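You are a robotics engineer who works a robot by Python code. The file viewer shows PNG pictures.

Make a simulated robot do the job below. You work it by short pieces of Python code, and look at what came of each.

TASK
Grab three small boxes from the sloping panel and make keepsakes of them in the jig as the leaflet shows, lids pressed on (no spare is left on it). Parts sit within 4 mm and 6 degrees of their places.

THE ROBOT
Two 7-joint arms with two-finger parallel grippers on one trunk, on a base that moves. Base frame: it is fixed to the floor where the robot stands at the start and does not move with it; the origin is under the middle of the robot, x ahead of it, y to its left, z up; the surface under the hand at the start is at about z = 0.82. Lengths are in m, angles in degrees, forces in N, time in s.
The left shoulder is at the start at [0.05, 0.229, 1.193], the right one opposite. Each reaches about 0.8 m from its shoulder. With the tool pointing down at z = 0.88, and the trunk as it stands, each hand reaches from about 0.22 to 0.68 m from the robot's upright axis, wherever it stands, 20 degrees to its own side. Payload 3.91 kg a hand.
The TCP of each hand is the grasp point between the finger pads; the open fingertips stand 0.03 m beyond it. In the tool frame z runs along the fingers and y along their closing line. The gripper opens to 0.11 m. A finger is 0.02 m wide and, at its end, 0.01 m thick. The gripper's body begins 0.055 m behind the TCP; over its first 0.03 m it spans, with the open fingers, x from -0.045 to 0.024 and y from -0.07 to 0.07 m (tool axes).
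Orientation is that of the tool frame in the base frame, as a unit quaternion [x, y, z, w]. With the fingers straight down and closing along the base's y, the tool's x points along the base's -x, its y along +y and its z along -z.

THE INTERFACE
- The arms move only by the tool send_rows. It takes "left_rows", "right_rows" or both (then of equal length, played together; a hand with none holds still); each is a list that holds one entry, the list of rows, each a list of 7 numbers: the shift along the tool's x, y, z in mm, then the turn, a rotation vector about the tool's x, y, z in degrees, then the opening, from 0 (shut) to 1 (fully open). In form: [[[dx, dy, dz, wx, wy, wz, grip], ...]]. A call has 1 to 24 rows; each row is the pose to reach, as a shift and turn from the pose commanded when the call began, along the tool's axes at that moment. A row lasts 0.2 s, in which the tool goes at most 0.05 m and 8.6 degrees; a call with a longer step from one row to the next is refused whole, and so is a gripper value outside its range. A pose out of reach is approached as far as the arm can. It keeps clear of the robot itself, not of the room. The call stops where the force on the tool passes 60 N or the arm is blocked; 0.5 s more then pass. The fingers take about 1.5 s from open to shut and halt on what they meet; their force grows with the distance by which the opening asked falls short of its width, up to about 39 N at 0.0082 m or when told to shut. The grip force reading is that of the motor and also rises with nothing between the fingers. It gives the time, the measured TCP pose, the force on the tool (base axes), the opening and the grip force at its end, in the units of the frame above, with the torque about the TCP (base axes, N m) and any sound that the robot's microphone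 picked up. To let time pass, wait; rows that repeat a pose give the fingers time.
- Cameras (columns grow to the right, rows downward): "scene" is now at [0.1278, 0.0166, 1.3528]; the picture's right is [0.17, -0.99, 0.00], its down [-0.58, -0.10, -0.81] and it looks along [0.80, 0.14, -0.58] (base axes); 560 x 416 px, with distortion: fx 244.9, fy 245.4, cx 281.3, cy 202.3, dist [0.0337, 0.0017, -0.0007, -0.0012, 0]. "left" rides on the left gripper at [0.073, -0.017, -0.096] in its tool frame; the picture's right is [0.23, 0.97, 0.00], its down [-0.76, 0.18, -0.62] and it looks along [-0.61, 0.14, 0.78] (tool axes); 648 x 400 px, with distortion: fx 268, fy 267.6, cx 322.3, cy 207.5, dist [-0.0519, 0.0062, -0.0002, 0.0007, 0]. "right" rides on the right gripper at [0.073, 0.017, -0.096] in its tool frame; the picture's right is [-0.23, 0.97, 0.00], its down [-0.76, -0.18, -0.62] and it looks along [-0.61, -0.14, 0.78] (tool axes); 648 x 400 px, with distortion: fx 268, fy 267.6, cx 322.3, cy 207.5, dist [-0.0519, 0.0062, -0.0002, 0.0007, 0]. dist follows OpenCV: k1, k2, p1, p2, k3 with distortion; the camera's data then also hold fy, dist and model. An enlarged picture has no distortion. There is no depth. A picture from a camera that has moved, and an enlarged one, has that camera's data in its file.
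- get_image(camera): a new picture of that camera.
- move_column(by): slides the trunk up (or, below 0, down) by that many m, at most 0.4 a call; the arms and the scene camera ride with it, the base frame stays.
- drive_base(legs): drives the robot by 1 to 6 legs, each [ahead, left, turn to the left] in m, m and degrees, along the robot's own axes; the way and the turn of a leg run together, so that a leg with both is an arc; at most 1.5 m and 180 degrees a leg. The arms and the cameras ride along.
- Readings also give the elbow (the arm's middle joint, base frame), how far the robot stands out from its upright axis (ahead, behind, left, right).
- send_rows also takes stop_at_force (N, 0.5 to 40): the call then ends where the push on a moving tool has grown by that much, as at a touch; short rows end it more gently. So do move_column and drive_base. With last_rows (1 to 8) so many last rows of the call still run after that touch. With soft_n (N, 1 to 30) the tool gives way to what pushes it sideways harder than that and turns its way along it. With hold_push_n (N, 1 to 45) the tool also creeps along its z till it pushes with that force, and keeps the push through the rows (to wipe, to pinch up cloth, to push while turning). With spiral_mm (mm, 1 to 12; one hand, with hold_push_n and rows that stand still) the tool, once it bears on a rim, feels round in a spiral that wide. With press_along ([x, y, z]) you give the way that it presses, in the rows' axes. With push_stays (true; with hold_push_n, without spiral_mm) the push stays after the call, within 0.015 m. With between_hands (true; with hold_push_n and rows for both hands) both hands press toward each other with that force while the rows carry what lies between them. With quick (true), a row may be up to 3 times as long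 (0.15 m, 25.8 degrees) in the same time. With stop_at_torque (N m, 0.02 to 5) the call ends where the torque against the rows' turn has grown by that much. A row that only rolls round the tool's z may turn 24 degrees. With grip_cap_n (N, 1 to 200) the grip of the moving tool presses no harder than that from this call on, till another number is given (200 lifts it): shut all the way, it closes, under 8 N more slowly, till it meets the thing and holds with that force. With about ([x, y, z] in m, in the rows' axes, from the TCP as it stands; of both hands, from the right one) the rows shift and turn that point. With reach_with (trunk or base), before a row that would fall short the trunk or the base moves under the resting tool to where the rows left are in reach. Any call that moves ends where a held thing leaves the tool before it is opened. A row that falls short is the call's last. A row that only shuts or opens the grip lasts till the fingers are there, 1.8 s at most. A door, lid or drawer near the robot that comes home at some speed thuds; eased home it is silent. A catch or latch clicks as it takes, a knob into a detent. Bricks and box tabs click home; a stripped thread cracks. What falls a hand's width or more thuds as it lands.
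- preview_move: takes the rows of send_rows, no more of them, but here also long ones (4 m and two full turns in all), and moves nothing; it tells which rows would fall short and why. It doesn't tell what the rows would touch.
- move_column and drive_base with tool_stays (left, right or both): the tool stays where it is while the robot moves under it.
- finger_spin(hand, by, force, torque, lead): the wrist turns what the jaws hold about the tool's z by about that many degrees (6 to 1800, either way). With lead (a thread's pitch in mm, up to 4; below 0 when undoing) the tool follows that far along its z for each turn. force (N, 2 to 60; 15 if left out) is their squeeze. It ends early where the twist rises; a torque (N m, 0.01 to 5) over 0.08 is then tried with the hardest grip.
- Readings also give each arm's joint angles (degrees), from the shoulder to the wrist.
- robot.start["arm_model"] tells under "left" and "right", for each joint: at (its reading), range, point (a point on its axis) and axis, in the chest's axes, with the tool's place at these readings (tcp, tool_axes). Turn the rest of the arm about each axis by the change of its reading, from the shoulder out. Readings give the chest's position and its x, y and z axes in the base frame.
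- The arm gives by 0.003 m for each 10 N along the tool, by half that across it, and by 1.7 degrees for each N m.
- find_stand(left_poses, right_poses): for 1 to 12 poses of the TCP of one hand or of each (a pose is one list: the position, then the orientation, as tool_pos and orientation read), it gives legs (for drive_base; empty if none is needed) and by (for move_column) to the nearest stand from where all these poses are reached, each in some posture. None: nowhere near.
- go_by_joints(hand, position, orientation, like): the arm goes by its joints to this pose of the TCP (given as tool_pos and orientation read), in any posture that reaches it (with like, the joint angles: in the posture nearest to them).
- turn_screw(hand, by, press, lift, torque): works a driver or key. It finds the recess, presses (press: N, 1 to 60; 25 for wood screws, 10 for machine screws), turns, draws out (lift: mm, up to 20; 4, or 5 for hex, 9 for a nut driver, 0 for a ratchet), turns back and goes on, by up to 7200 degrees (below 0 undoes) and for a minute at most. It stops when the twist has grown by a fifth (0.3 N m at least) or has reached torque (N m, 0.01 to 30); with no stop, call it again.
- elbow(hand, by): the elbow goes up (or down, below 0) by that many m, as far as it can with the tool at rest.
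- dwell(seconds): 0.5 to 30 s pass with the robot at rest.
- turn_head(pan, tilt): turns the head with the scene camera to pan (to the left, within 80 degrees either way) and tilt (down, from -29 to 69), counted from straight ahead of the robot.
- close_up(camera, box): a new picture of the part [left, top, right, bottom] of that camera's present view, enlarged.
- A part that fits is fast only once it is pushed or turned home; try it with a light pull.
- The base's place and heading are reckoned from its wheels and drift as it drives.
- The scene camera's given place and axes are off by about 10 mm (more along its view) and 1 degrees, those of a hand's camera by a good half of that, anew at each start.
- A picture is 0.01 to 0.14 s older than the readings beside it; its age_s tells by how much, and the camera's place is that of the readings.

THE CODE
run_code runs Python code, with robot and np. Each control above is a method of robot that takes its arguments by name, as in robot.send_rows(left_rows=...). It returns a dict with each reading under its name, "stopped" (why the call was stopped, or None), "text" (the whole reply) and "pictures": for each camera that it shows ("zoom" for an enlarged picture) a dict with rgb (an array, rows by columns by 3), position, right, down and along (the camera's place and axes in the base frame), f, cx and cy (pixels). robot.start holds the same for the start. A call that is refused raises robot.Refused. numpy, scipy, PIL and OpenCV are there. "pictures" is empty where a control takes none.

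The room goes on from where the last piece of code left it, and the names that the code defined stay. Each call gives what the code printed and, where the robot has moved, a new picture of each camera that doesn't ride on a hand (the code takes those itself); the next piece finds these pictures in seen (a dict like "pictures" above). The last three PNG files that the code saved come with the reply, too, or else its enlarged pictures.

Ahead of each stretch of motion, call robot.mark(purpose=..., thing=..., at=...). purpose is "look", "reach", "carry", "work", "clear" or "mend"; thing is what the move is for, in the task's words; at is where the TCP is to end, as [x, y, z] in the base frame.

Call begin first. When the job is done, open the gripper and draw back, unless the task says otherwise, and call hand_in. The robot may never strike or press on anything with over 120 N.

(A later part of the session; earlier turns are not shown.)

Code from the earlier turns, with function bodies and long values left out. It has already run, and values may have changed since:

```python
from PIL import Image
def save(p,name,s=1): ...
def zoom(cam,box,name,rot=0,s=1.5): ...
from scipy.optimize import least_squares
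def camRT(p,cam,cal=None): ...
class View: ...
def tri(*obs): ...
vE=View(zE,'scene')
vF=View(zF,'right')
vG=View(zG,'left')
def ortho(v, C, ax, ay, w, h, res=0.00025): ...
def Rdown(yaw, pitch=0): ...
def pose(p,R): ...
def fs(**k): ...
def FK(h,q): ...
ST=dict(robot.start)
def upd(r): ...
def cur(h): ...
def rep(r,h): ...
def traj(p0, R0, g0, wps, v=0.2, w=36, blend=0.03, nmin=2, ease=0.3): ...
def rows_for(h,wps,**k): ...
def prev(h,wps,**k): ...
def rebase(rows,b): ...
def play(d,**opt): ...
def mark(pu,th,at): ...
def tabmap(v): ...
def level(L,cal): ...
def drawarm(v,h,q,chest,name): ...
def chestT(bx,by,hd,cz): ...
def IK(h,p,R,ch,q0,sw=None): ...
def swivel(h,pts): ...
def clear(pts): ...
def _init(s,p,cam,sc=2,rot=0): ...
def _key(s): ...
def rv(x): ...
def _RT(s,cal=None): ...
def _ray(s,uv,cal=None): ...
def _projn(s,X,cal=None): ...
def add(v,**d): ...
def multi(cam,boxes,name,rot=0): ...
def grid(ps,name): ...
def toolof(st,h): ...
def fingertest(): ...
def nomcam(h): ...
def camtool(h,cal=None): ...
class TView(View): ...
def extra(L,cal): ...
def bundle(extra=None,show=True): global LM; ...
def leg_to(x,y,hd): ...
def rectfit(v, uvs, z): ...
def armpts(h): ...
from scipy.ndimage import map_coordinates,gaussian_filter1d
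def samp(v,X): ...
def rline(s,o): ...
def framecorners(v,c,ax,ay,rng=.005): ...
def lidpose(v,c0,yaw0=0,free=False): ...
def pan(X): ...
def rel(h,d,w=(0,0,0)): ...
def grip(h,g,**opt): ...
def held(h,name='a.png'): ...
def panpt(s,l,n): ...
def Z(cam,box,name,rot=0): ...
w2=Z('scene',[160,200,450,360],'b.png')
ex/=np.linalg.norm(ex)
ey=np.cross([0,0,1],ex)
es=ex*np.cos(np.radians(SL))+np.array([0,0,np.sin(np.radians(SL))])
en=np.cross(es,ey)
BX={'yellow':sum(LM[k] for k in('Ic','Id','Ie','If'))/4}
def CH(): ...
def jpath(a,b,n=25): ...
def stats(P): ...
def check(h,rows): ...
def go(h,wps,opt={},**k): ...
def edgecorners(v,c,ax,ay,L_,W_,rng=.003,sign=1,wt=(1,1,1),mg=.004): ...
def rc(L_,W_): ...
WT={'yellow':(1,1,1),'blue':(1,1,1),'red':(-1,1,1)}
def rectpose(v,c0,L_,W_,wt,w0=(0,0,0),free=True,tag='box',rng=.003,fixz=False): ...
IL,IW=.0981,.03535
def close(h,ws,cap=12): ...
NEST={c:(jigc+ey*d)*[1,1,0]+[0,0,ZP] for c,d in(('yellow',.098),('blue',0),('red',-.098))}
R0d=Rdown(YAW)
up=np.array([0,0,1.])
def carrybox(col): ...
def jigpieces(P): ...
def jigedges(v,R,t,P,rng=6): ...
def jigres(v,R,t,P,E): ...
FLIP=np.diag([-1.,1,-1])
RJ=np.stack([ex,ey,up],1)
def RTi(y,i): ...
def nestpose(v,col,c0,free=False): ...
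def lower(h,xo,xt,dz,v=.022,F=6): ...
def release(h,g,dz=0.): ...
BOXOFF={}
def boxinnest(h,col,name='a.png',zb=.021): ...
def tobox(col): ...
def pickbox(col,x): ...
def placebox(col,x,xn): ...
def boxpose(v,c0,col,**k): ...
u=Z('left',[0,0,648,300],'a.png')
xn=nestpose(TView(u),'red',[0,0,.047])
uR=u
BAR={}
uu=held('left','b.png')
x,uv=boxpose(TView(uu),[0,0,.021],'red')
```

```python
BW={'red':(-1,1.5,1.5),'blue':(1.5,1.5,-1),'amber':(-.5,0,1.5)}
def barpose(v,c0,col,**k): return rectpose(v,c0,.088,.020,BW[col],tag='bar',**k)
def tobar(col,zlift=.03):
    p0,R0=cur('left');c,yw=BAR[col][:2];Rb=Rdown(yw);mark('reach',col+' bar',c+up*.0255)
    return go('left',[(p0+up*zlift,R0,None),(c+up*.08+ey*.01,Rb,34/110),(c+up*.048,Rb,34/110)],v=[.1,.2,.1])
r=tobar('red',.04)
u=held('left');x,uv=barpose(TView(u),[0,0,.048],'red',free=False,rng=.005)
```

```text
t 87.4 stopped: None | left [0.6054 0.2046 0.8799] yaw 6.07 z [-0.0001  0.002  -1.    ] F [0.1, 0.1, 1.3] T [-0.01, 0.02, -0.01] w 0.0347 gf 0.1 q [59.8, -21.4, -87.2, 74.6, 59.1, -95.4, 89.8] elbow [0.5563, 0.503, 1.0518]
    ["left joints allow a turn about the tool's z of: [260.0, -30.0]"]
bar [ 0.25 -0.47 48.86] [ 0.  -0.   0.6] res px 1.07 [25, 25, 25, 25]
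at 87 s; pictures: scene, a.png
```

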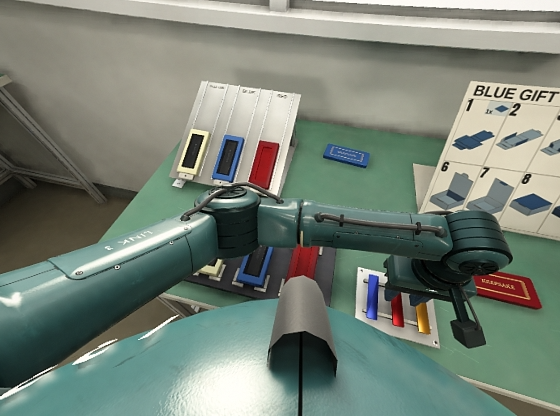

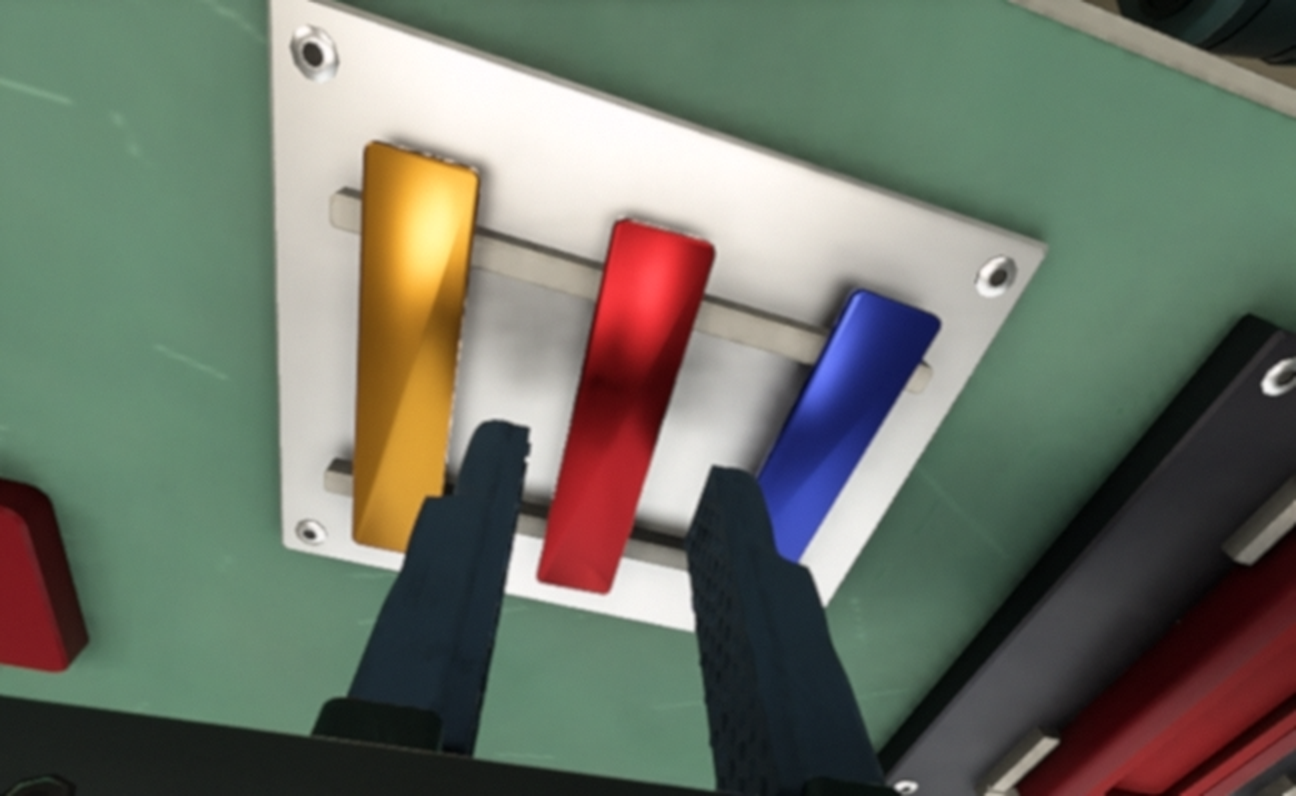

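```python
tv=TView(u);Pm=np.array([(LM[k]-BAR['red'][0])@RJ for k in('P1','P2','P4')])
s=least_squares(lambda y:(tv.proj(y[:3]+Pm@(rv([0,0,y[3]])@FLIP).T)-[[313,53],[997,276],[310,532]]).ravel(),[0,0,.048,0],x_scale=.01);print(s.x[:3]*1000,s.fun)
x,uv=barpose(tv,[0,0,s.x[2]],'red',free=False,fixz=True)
s=least_squares(lambda y:(tv.proj(np.r_[y[:2],x[2]]+rc(y[2],y[3])@rv([0,0,y[4]]).T)-uv).ravel(),[0,0,.088,.02,0],x_scale=.01);print(s.x*1000,s.fun);BL,BWd=s.x[2:4]
def barpose(v,c0,col,**k): return rectpose(v,c0,BL,BWd,BW[col],tag='bar',**k)
def pickbar(col,x):
    p1,R=rel('left',[x[0],x[1],.012],[0,0,x[5]]);p,R=rel('left',[x[0],x[1],x[2]-.0255],[0,0,x[5]])
    r=go('left',[(p1,R,None),(p,R,29/110)],v=.07)
    assert np.linalg.norm(r['left_force'])<3
    r=close('left',(24.5,20.5,16.5))
    u=held('left','b.png');x,uv=barpose(TView(u),[0,0,.0255],col);return x
assert abs(x[2]-.048)<.002
x=pickbar('red',x)
```

```text
[ 0.7164 -0.8589 48.6977] [ 0.1667  0.2049  0.0991 -0.1893 -0.3812 -0.0712]
bar [ 0.3  -0.49 48.7 ] [ 0.   -0.    0.59] res px 1.07 [25, 25, 25, 25]
[ 0.3069 -0.4964 88.0123 19.6324 10.3071] [-0.3055  0.1829  0.3659 -0.1444 -0.3017  0.2077  0.2565 -0.2316]
t 89.0 stopped: None | left [0.6071 0.2027 0.8578] yaw 5.50 z [-0.0001  0.002  -1.    ] F [0.3, -0.7, 0.4] T [-0.01, -0.01, -0.03] w 0.0286 gf 0.1 q [57.9, -21.5, -89.1, 72.2, 57.6, -92.8, 88.2] elbow [0.549, 0.4985, 1.0419]
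    ["left joints allow a turn about the tool's z of: [260.0, -20.0]"]
t 90.6 stopped: None | left [0.6071 0.2027 0.8578] yaw 5.50 z [-0.0001  0.002  -1.    ] F [1.2, -0.1, 0.1] T [-0.01, 0.01, 0.01] w 0.0192 gf 10.4 q [57.9, -21.5, -89.1, 72.2, 57.6, -92.8, 88.2] elbow [0.549, 0.4985, 1.0419]
    ["left joints allow a turn about the tool's z of: [260.0, -20.0]"]
bar [ 2.48 -0.38 20.96] [-3.48  3.76 -2.25] res px 7.22 [25, 24, 25, 16]
at 91 s; pictures: scene, b.png
```

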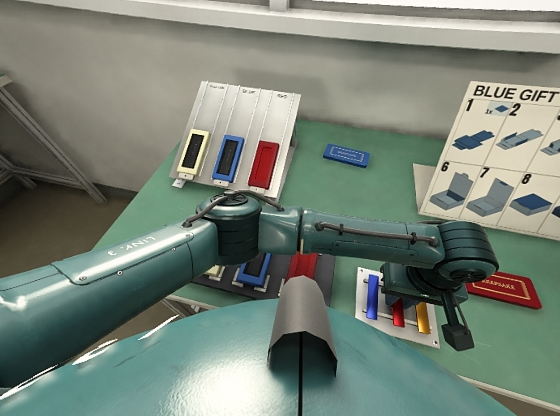

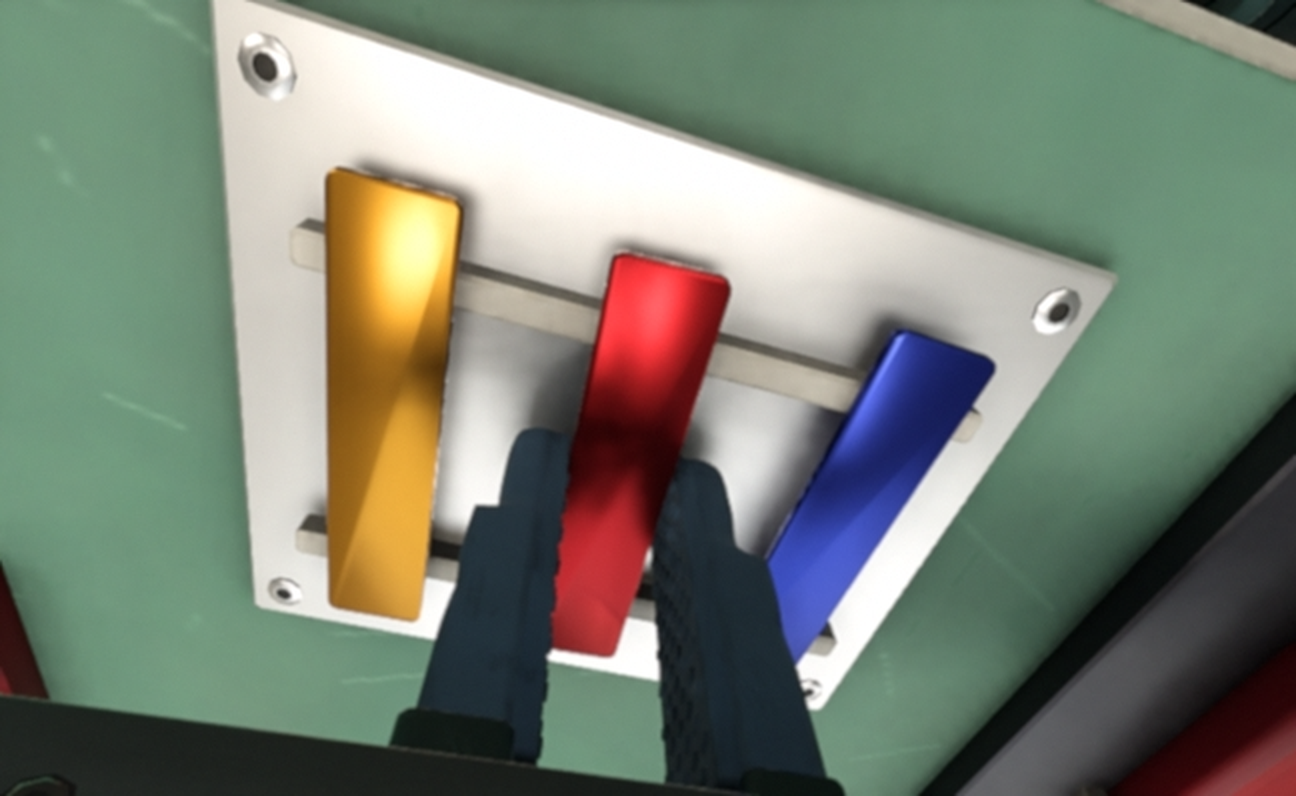

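```python
def rectpose2(v,x0,L_,W_,wt,use=lambda X:True,tilt=30,tag='',zw=0,rngs=(.003,.0015,.001)):
    x=np.array(x0,float);x0=x.copy()
    for it,rng in enumerate(rngs):
        R=rv(x[3:]);A=[];B=[];Q=[]
        for al,nr,half,off in(((0,1,0),(-1,0,0),W_/2,L_/2),((1,0,0),(0,1,0),L_/2,W_/2),((0,1,0),(1,0,0),W_/2,L_/2),((1,0,0),(0,-1,0),L_/2,W_/2)):
            al=np.array(al,float);nr=np.array(nr,float);ss=np.linspace(-half+.003,half-.003,30 if half>.03 else 14);oo=np.linspace(-rng,rng,81)
            Xl=ss[:,None,None]*al+(off+oo)[None,:,None]*nr;col,ok=samp(v,x[:3]+Xl@R.T)
            for i in range(len(ss)):
                m0=ss[i]*al+off*nr
                if not ok[i].all() or not use(m0): continue
                g=gaussian_filter1d(col[i]@np.array(wt,float),.00025/(oo[1]-oo[0]),order=1,mode='nearest');k=g.argmax()
                w=np.clip(g-.5*g[k],0,None)*(np.abs(oo-oo[k])<.0007)
                if w.sum()<=0: continue
                A.append(m0);B.append(m0+al*.005);Q.append(v.proj(x[:3]+R@(m0+nr*(w@oo)/w.sum()))[0])
        A,B,Q=map(np.array,(A,B,Q))
        def f(x):
            R=rv(x[3:]);a=v.proj(x[:3]+A@R.T);d=v.proj(x[:3]+B@R.T)-a;d/=np.linalg.norm(d,axis=1)[:,None];w=Q-a
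            return np.r_[d[:,0]*w[:,1]-d[:,1]*w[:,0],np.tile(np.r_[(x[3:5]-x0[3:5])*(tilt if it else 1e3),(x[2]-x0[2])*zw],10)]
        s=least_squares(f,x,loss='cauchy',f_scale=.7,x_scale=.01);x=s.x
    print(tag,(x[:3]*1000).round(2),np.degrees(x[3:]).round(2),len(A),'inl',(np.abs(s.fun[:len(A)])<1).sum(),'med',np.median(np.abs(s.fun[:len(A)])).round(2));return x
def heldbar(v,col,x0=(0,0,.0255,0,0,0)): return rectpose2(TView(v),x0,BL,BWd,BW[col],use=lambda X:X[0]>.012 or (X[0]<-.025 and X[1]>-.005),tag='bar',tilt=60)
def boxunder(v,col,x0):
    e=.0005 if col=='red' else 0
    return rectpose2(TView(v),x0,IL+e,IW+e,WT[col],use=lambda X:X[0]>.010 or (X[0]<-.048 and -.003<X[1]<.014),tag='box',tilt=1e3)
xb=heldbar(View(robot.close_up(camera='left',box=[148,0,518,290])['pictures']['zoom'],'left'),'red')
def carrybar(col,bcol):
    p0,R0=cur('left');N=NEST[bcol];mark('carry',col+' bar',N+up*.046)
    return go('left',[(p0+up*.04+ey*.003,R0,None),(N+up*.08-ey*.008,R0d,None),(N+up*.056,R0d,None)],v=[.1,.2,.1])
assert np.abs(xb[:2]).max()<.004 and abs(xb[2]-.0255)<.002
r=carrybar('red','red')
def overbox(col,bcol,z=.052):
    u=Z('left',[0,0,648,300],'a.png');xn=nestpose(TView(u),bcol,[0,0,z]);uh=held('left','b.png');xb=heldbar(uh,col)
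    xt=xn+BOXOFF[bcol]*[1,1,1,0,0,1];print('box by nest',(xt[:3]*1000).round(2),np.degrees(xt[5]).round(2));x2=boxunder(uh,bcol,xt);return xb,xt,x2
xb,xt,x2=overbox('red','red')
```

```text
bar [ 0.61 -0.06 25.52] [-0.01  0.14 -0.27] 54 inl 53 med 0.12
t 93.1 stopped: None | left [0.6187 0.3999 0.8845] yaw 3.32 z [-0.0018 -0.0081 -1.    ] F [-0.1, 0.2, -0.3] T [0.01, 0.03, 0.0] w 0.0192 gf 10.0 q [61.0, 14.4, -83.3, 107.3, 62.9, -96.7, 82.8] elbow [0.5497, 0.6921, 1.0463]
    ["left joints allow a turn about the tool's z of: [260.0, -100.0]"]
nest [ 0.18 -2.23 49.2 ] [-0.   -0.   -0.11] 222 med px 0.46
bar [ 0.75 -1.27 21.34] [ 0.03 -0.23  0.49] 50 inl 31 med 0.51
box by nest [-0.53 -2.35 38.22] 0.2
box [-0.81 -2.11 39.51] [-0.    0.    0.13] 45 inl 42 med 0.24
at 93 s; pictures: scene, a.png, b.png
```

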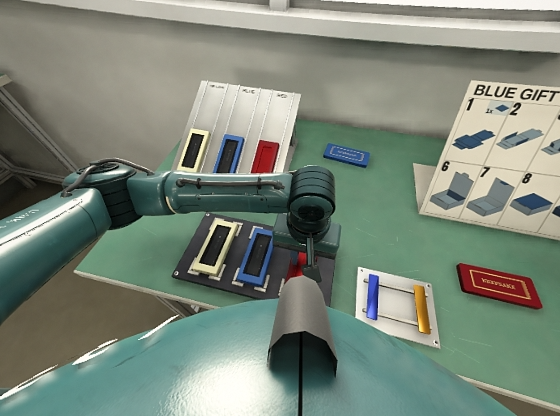

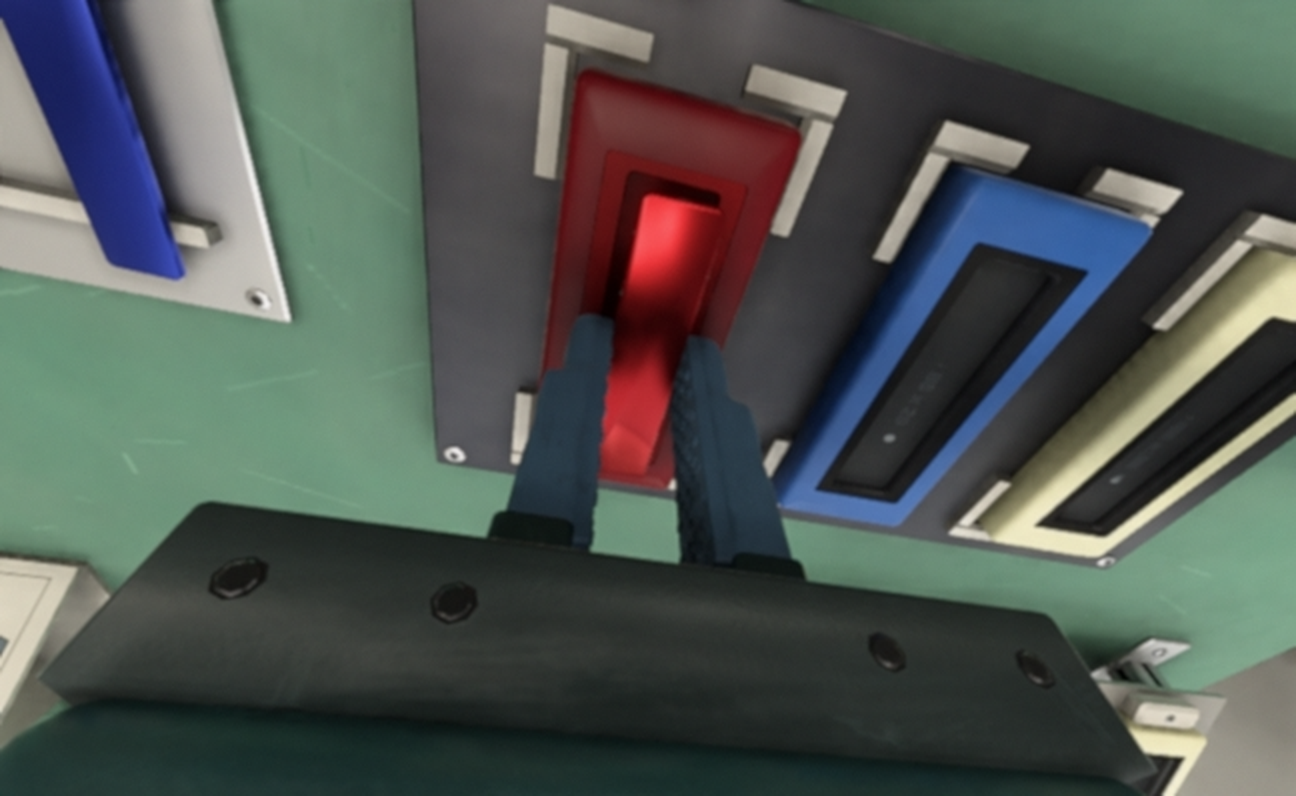

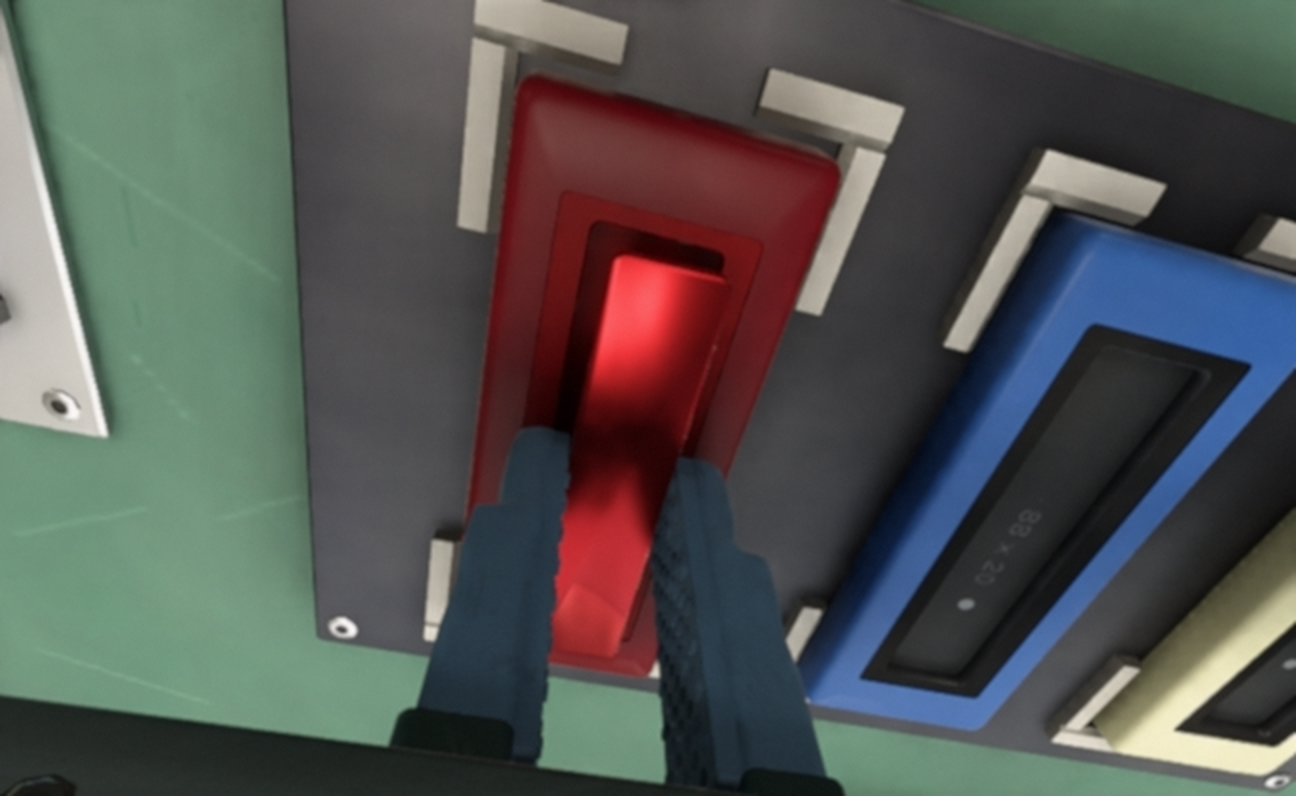

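```python
xb=np.array([.00061,-.00006,.0255,0,0,np.radians(-.27)])
xm=(xt+x2)/2
r=lower('left',xb,xm,xm[2]-.0305,F=4)
_,xt,x2=overbox('red','red',.0415)
```

```text
t 94.4 stopped: None | left [0.62   0.398  0.8769] yaw 2.98 z [ 0.0101 -0.0037 -0.9999] F [-0.9, -0.2, 1.9] T [0.04, 0.03, 0.01] w 0.0192 gf 10.0 q [60.5, 14.0, -84.1, 106.6, 61.6, -95.9, 82.3] elbow [0.5459, 0.6879, 1.045]
    ["left joints allow a turn about the tool's z of: [260.0, -100.0]"]
nest [ 1.44 -0.08 42.14] [-0.    0.   -0.52] 214 med px 0.41
bar [ 1.56 -0.89 24.28] [ 0.03 -0.06  0.08] 53 inl 45 med 0.31
box by nest [ 0.72 -0.21 31.15] -0.21
box [ 0.32 -0.12 31.57] [ 0.   -0.   -0.34] 45 inl 42 med 0.25
at 94 s; pictures: scene, a.png, b.png
```

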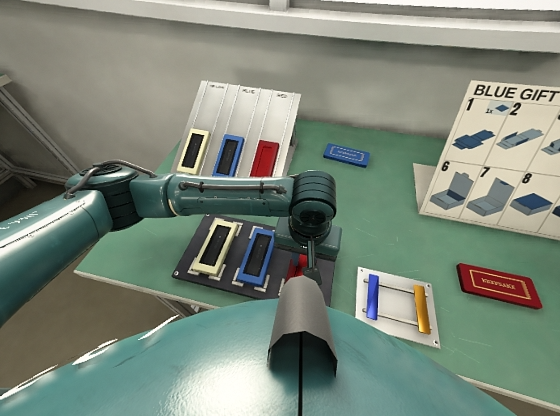

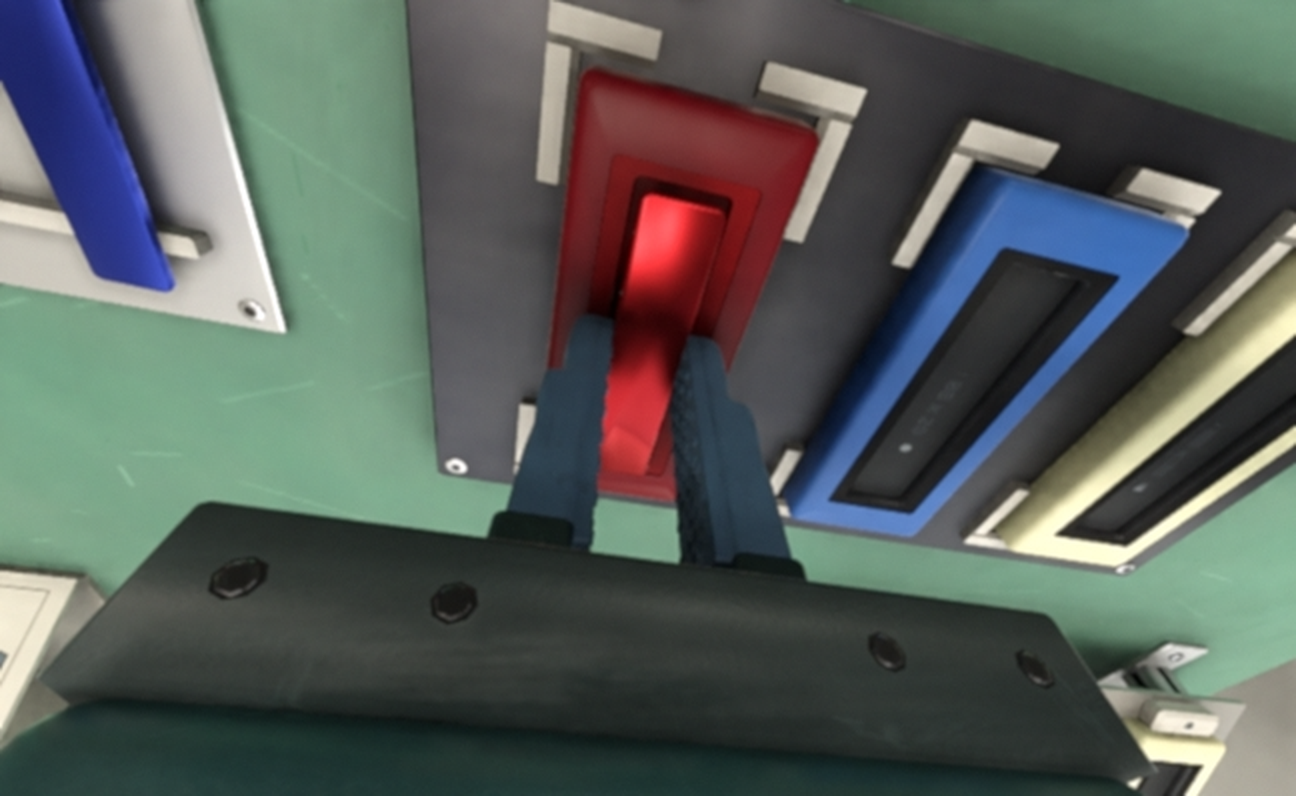

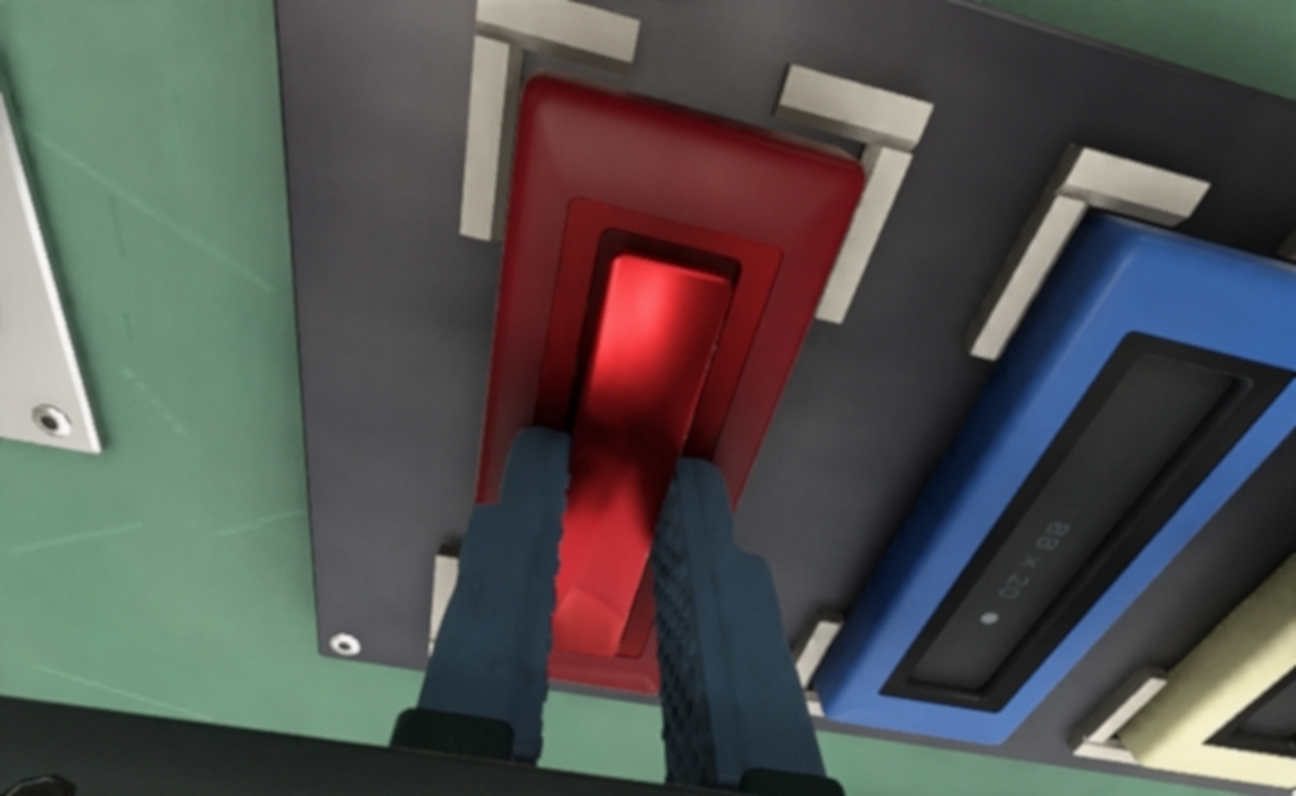

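```python
mark('clear','red bar',cur('left')[0]+up*.03)
r=play({'left':[[0,0,-.5,0,0,0,g/110] for g in(21,26,34)]})
u=held('left')
```

```text
t 95.6 stopped: None | left [0.6196 0.3978 0.8769] yaw 2.98 z [ 0.0022 -0.0059 -1.    ] F [0.2, 0.7, 0.2] T [-0.01, 0.03, 0.03] w 0.0344 gf 0.0 q [60.5, 14.0, -83.9, 106.3, 62.1, -96.0, 82.1] elbow [0.5459, 0.6879, 1.045]
    ["left joints allow a turn about the tool's z of: [260.0, -100.0]"]
at 96 s; pictures: scene, a.png
```

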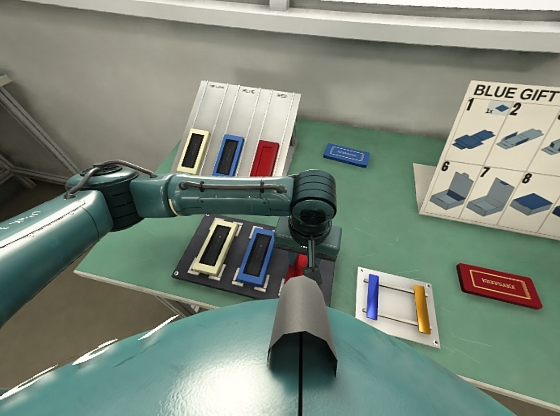

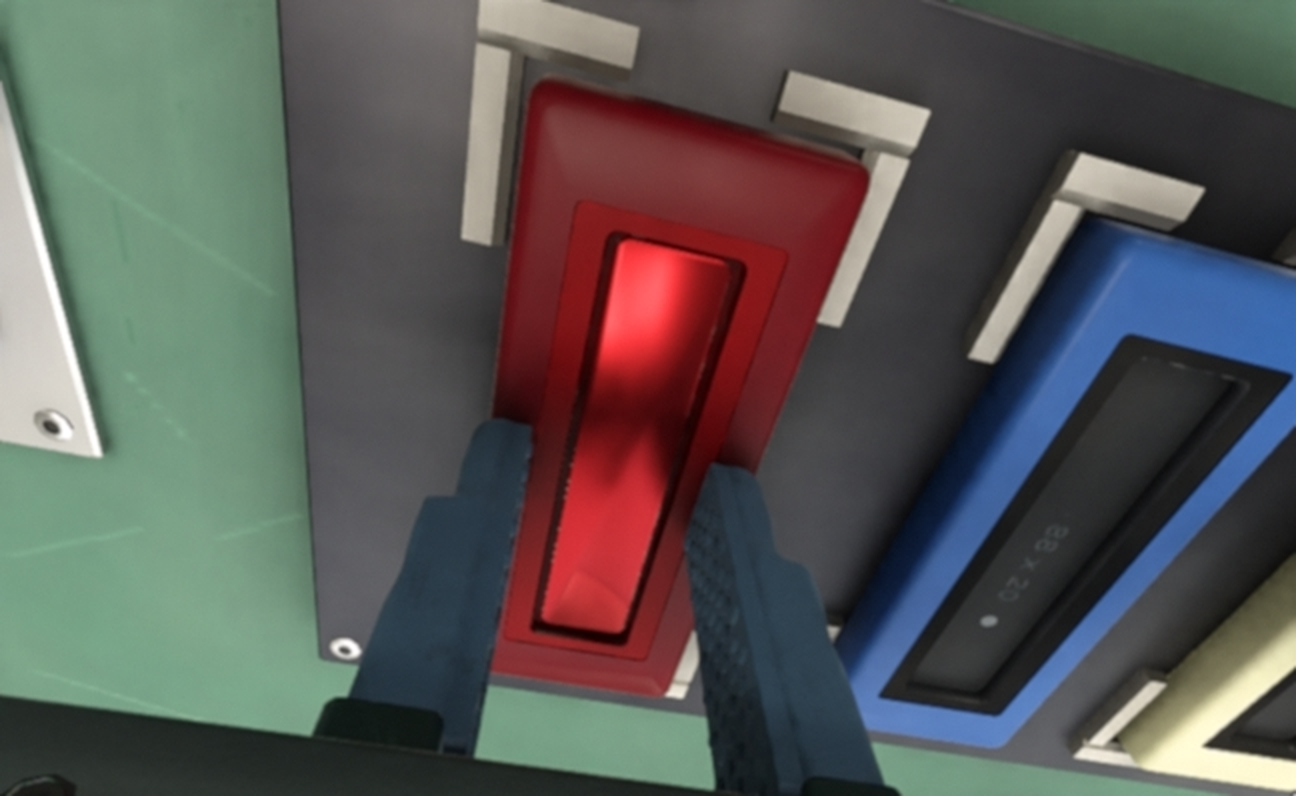

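```python
boxinnest('left','red',zb=.031)
r=tobar('blue')
u=held('left');x,uv=barpose(TView(u),[0,0,.048],'blue',free=False,rng=.005)
assert abs(x[2]-(cur('left')[0][2]-.8318))<.0025 and np.abs(x[:2]).max()<.005
pickbar('blue',x)
xb=heldbar(held('left','c.png'),'blue')
assert np.abs(xb[:2]).max()<.004 and abs(xb[2]-.0255)<.002 and ST['left_grasp_force']>6
r=carrybar('blue','blue')
_,xt,x2=overbox('blue','blue')
```

```text
box [ 0.12  0.97 31.89] [-0.51 -0.25 -0.41] res px 0.87 [22, 18, 25, 22]
nest [ 0.48  0.04 42.17] [-0.   -0.   -0.63] 205 med px 0.43
box - nest [ -0.36   0.93 -10.27] [-0.51 -0.25  0.22]
t 98.0 stopped: None | left [0.6026 0.2483 0.8804] yaw 1.95 z [ 0.002  0.002 -1.   ] F [-0.1, 0.5, -0.6] T [0.01, -0.01, 0.0] w 0.0344 gf 0.1 q [60.5, -13.0, -87.5, 85.4, 60.3, -96.4, 88.1] elbow [0.5665, 0.5438, 1.0477]
    ["left joints allow a turn about the tool's z of: [260.0, -100.0]"]
bar [-0.18  0.35 48.27] [0.   0.   0.54] res px 0.57 [25, 24, 25, 24]
t 99.6 stopped: None | left [0.6029 0.2488 0.8583] yaw 1.49 z [ 0.0019  0.006  -1.    ] F [0.2, -0.6, 0.9] T [0.03, 0.01, 0.0] w 0.0284 gf 0.0 q [58.6, -12.8, -89.5, 83.4, 58.6, -93.9, 86.5] elbow [0.5607, 0.5449, 1.0408]
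    ["left joints allow a turn about the tool's z of: [260.0, -100.0]"]
t 101.0 stopped: None | left [0.6033 0.2477 0.858 ] yaw 1.60 z [ 0.0019  0.004  -1.    ] F [-0.1, -0.2, -0.2] T [-0.03, -0.03, 0.0] w 0.0194 gf 10.2 q [58.7, -12.8, -89.4, 83.5, 58.6, -94.0, 86.6] elbow [0.5607, 0.5449, 1.0408]
    ["left joints allow a turn about the tool's z of: [260.0, -100.0]"]
bar [ 0.21  0.07 25.24] [-0.38  0.67 -0.76] res px 2.84 [24, 21, 25, 15]
bar [-0.   -0.1  25.77] [ 0.01  0.18 -0.2 ] 54 inl 53 med 0.22
t 103.9 stopped: None | left [0.6149 0.4952 0.8848] yaw 3.09 z [-0.0021  0.0019 -1.    ] F [0.6, 0.1, 0.2] T [0.01, 0.01, 0.0] w 0.0194 gf 9.7 q [60.7, 32.0, -81.1, 116.8, 64.8, -94.6, 74.8] elbow [0.5042, 0.7733, 1.0622]
    ["left joints allow a turn about the tool's z of: [250.0, -110.0]"]
nest [ 0.69 -0.82 52.25] [-0.   -0.   -0.53] 213 med px 0.25
bar [-1.07 -0.68 26.27] [-0.02  0.43  0.46] 48 inl 29 med 0.48
box by nest [ 0.89 -0.18 40.83] -0.37
box [ 0.87  0.04 40.37] [-0.    0.   -0.43] 40 inl 38 med 0.09
at 104 s; pictures: scene, c.png, a.png, b.png
```

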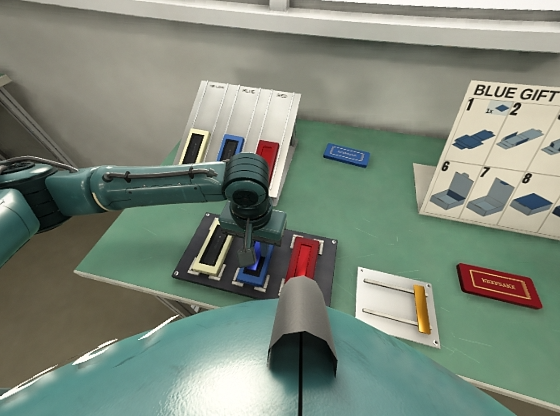

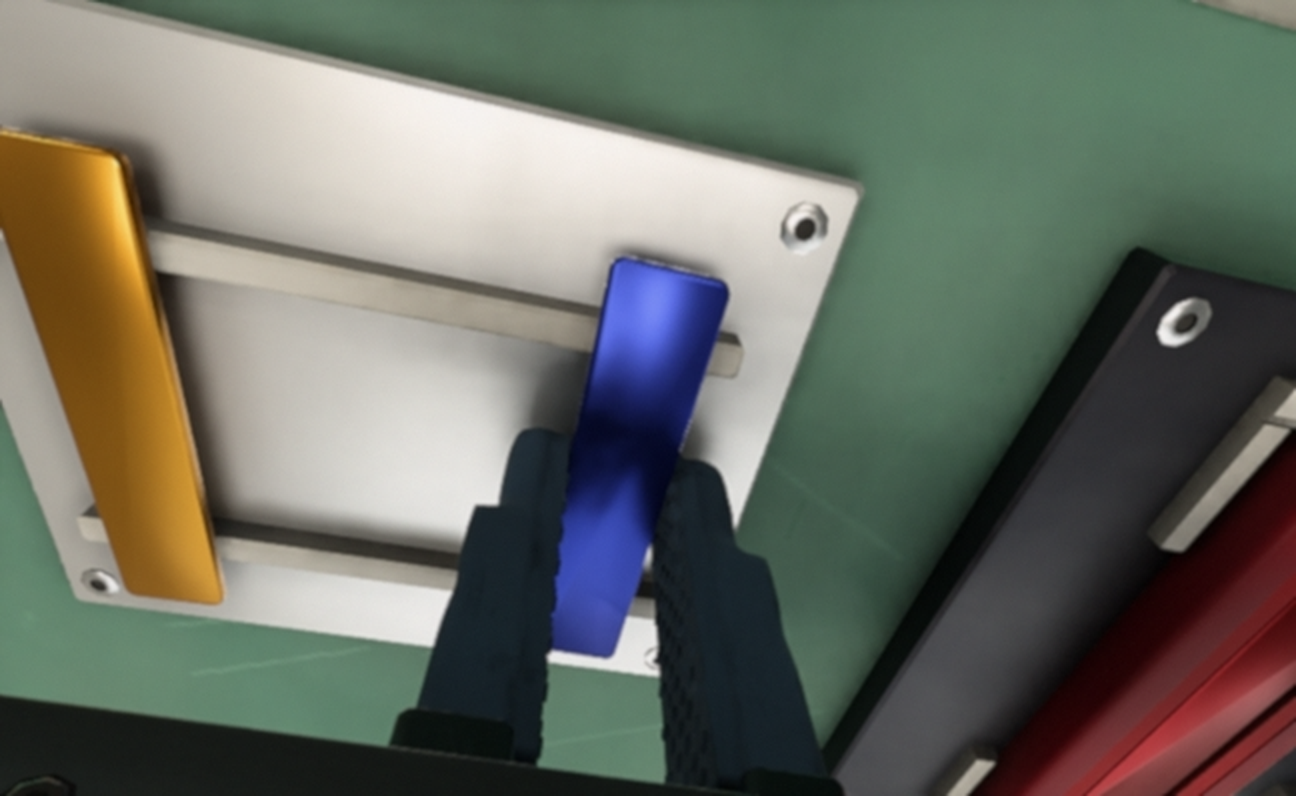

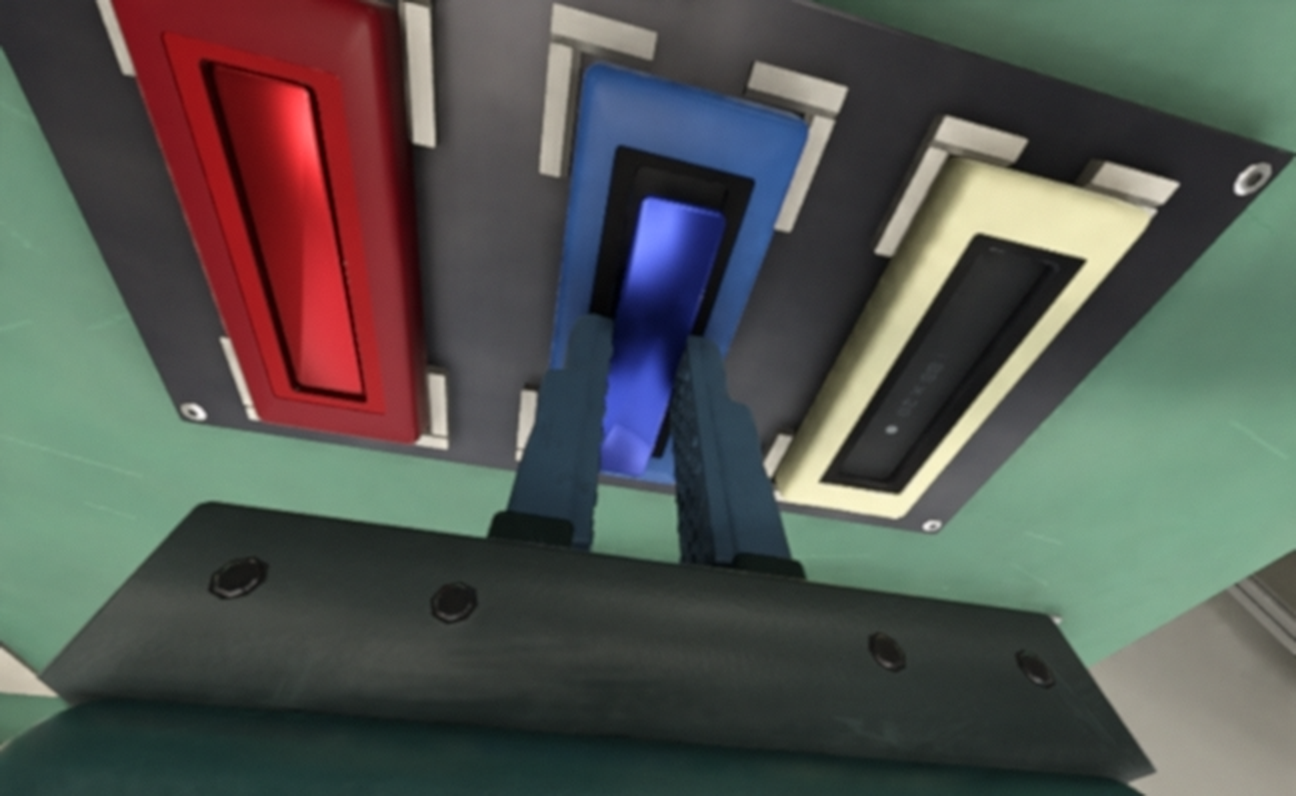

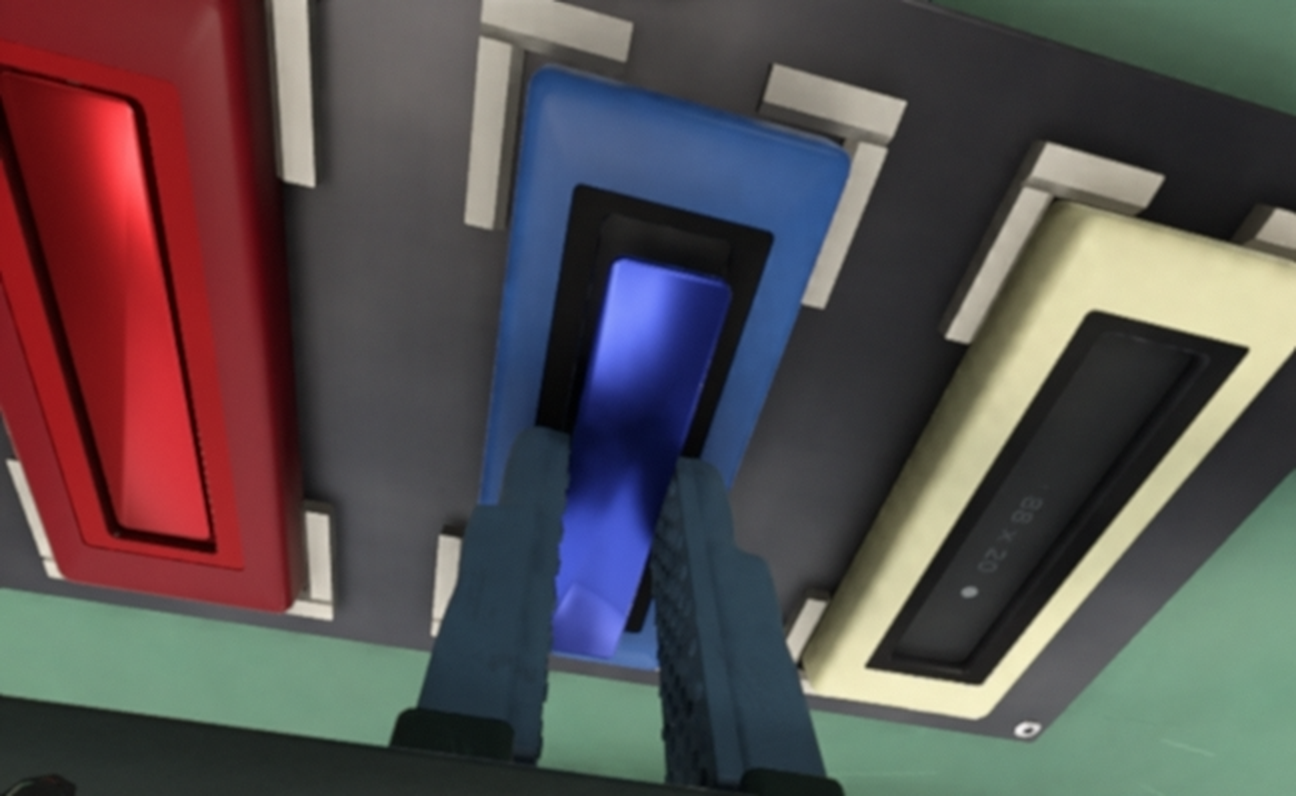

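```python
def placebar(col,bcol,xb,xt,x2):
    xm=(xt+2*x2)/3
    r=lower('left',xb,xm,xm[2]-.0317,F=4)
    _,xt,x2=overbox(col,bcol,.0425);d=(xt+2*x2)/3-xb;print('left over',d[:3]*1000,np.degrees(d[5]))
    assert abs(d[0])<.0011 and abs(d[1])+abs(d[5])*.044<.0012
    mark('clear',col+' bar',cur('left')[0]+up*.03)
    r=play({'left':[[0,0,-.5,0,0,0,g/110] for g in(21,26,34)]})
    boxinnest('left',bcol,zb=.031);held('left','b.png')
placebar('blue','blue',xb,xt,x2)
c,yw=BAR['amber'][:2]
prev('left',[(cur('left')[0]+up*.03,None,None),(c+up*.08+ey*.01,Rdown(yw),None),(c+up*.0255,None,None)])
```

```text
t 105.2 stopped: None | left [0.6126 0.4954 0.8765] yaw 3.55 z [-0.0021  0.0019 -1.    ] F [0.2, -0.8, 0.6] T [-0.05, 0.03, 0.0] w 0.0194 gf 10.0 q [59.7, 31.9, -81.7, 116.2, 63.5, -93.8, 75.1] elbow [0.5005, 0.7746, 1.0585]
    ["left joints allow a turn about the tool's z of: [250.0, -110.0]"]
nest [-0.65 -0.28 42.85] [ 0.   -0.   -0.05] 223 med px 0.32
bar [ 1.43 -1.32 23.79] [-0.08  0.5   0.52] 54 inl 45 med 0.35
box by nest [-0.45  0.36 31.42] 0.12
box [-0.4   0.56 31.01] [ 0.   -0.    0.06] 45 inl 44 med 0.09
left over [-0.4109  0.5902  5.3748] 0.2815591351410209
t 106.1 stopped: None | left [0.6132 0.4951 0.8766] yaw 3.55 z [-0.0041  0.0019 -1.    ] F [-0.5, 0.4, 0.1] T [0.0, 0.02, 0.01] w 0.0346 gf 0.1 q [59.8, 32.0, -81.6, 116.4, 63.7, -93.9, 75.1] elbow [0.5005, 0.7746, 1.0585]
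    ["left joints allow a turn about the tool's z of: [250.0, -110.0]"]
box [-0.65  0.41 32.55] [0.13 0.04 0.1 ] res px 0.16 [24, 25, 25, 24]
nest [-0.81 -0.37 43.91] [-0.   -0.   -0.08] 210 med px 0.28
box - nest [  0.15   0.78 -11.36] [0.13 0.04 0.17]
14 rows: left hand would fall short: row 11, 12, 13, 14 (row 11: joint 2 at its end (1 is at the shoulder); short by 0.02 m and 0.0 degrees; no clear posture reaches the last pose from here; it does with the base -0.071 m ahead and -0.071 to the left; it does with the tool turned by [-15.0, -1.0, 0.0] degrees about the base axes; with reach_with the robot looks for a place from which the rows are in reach)
at 106 s; pictures: scene, a.png, b.png
```

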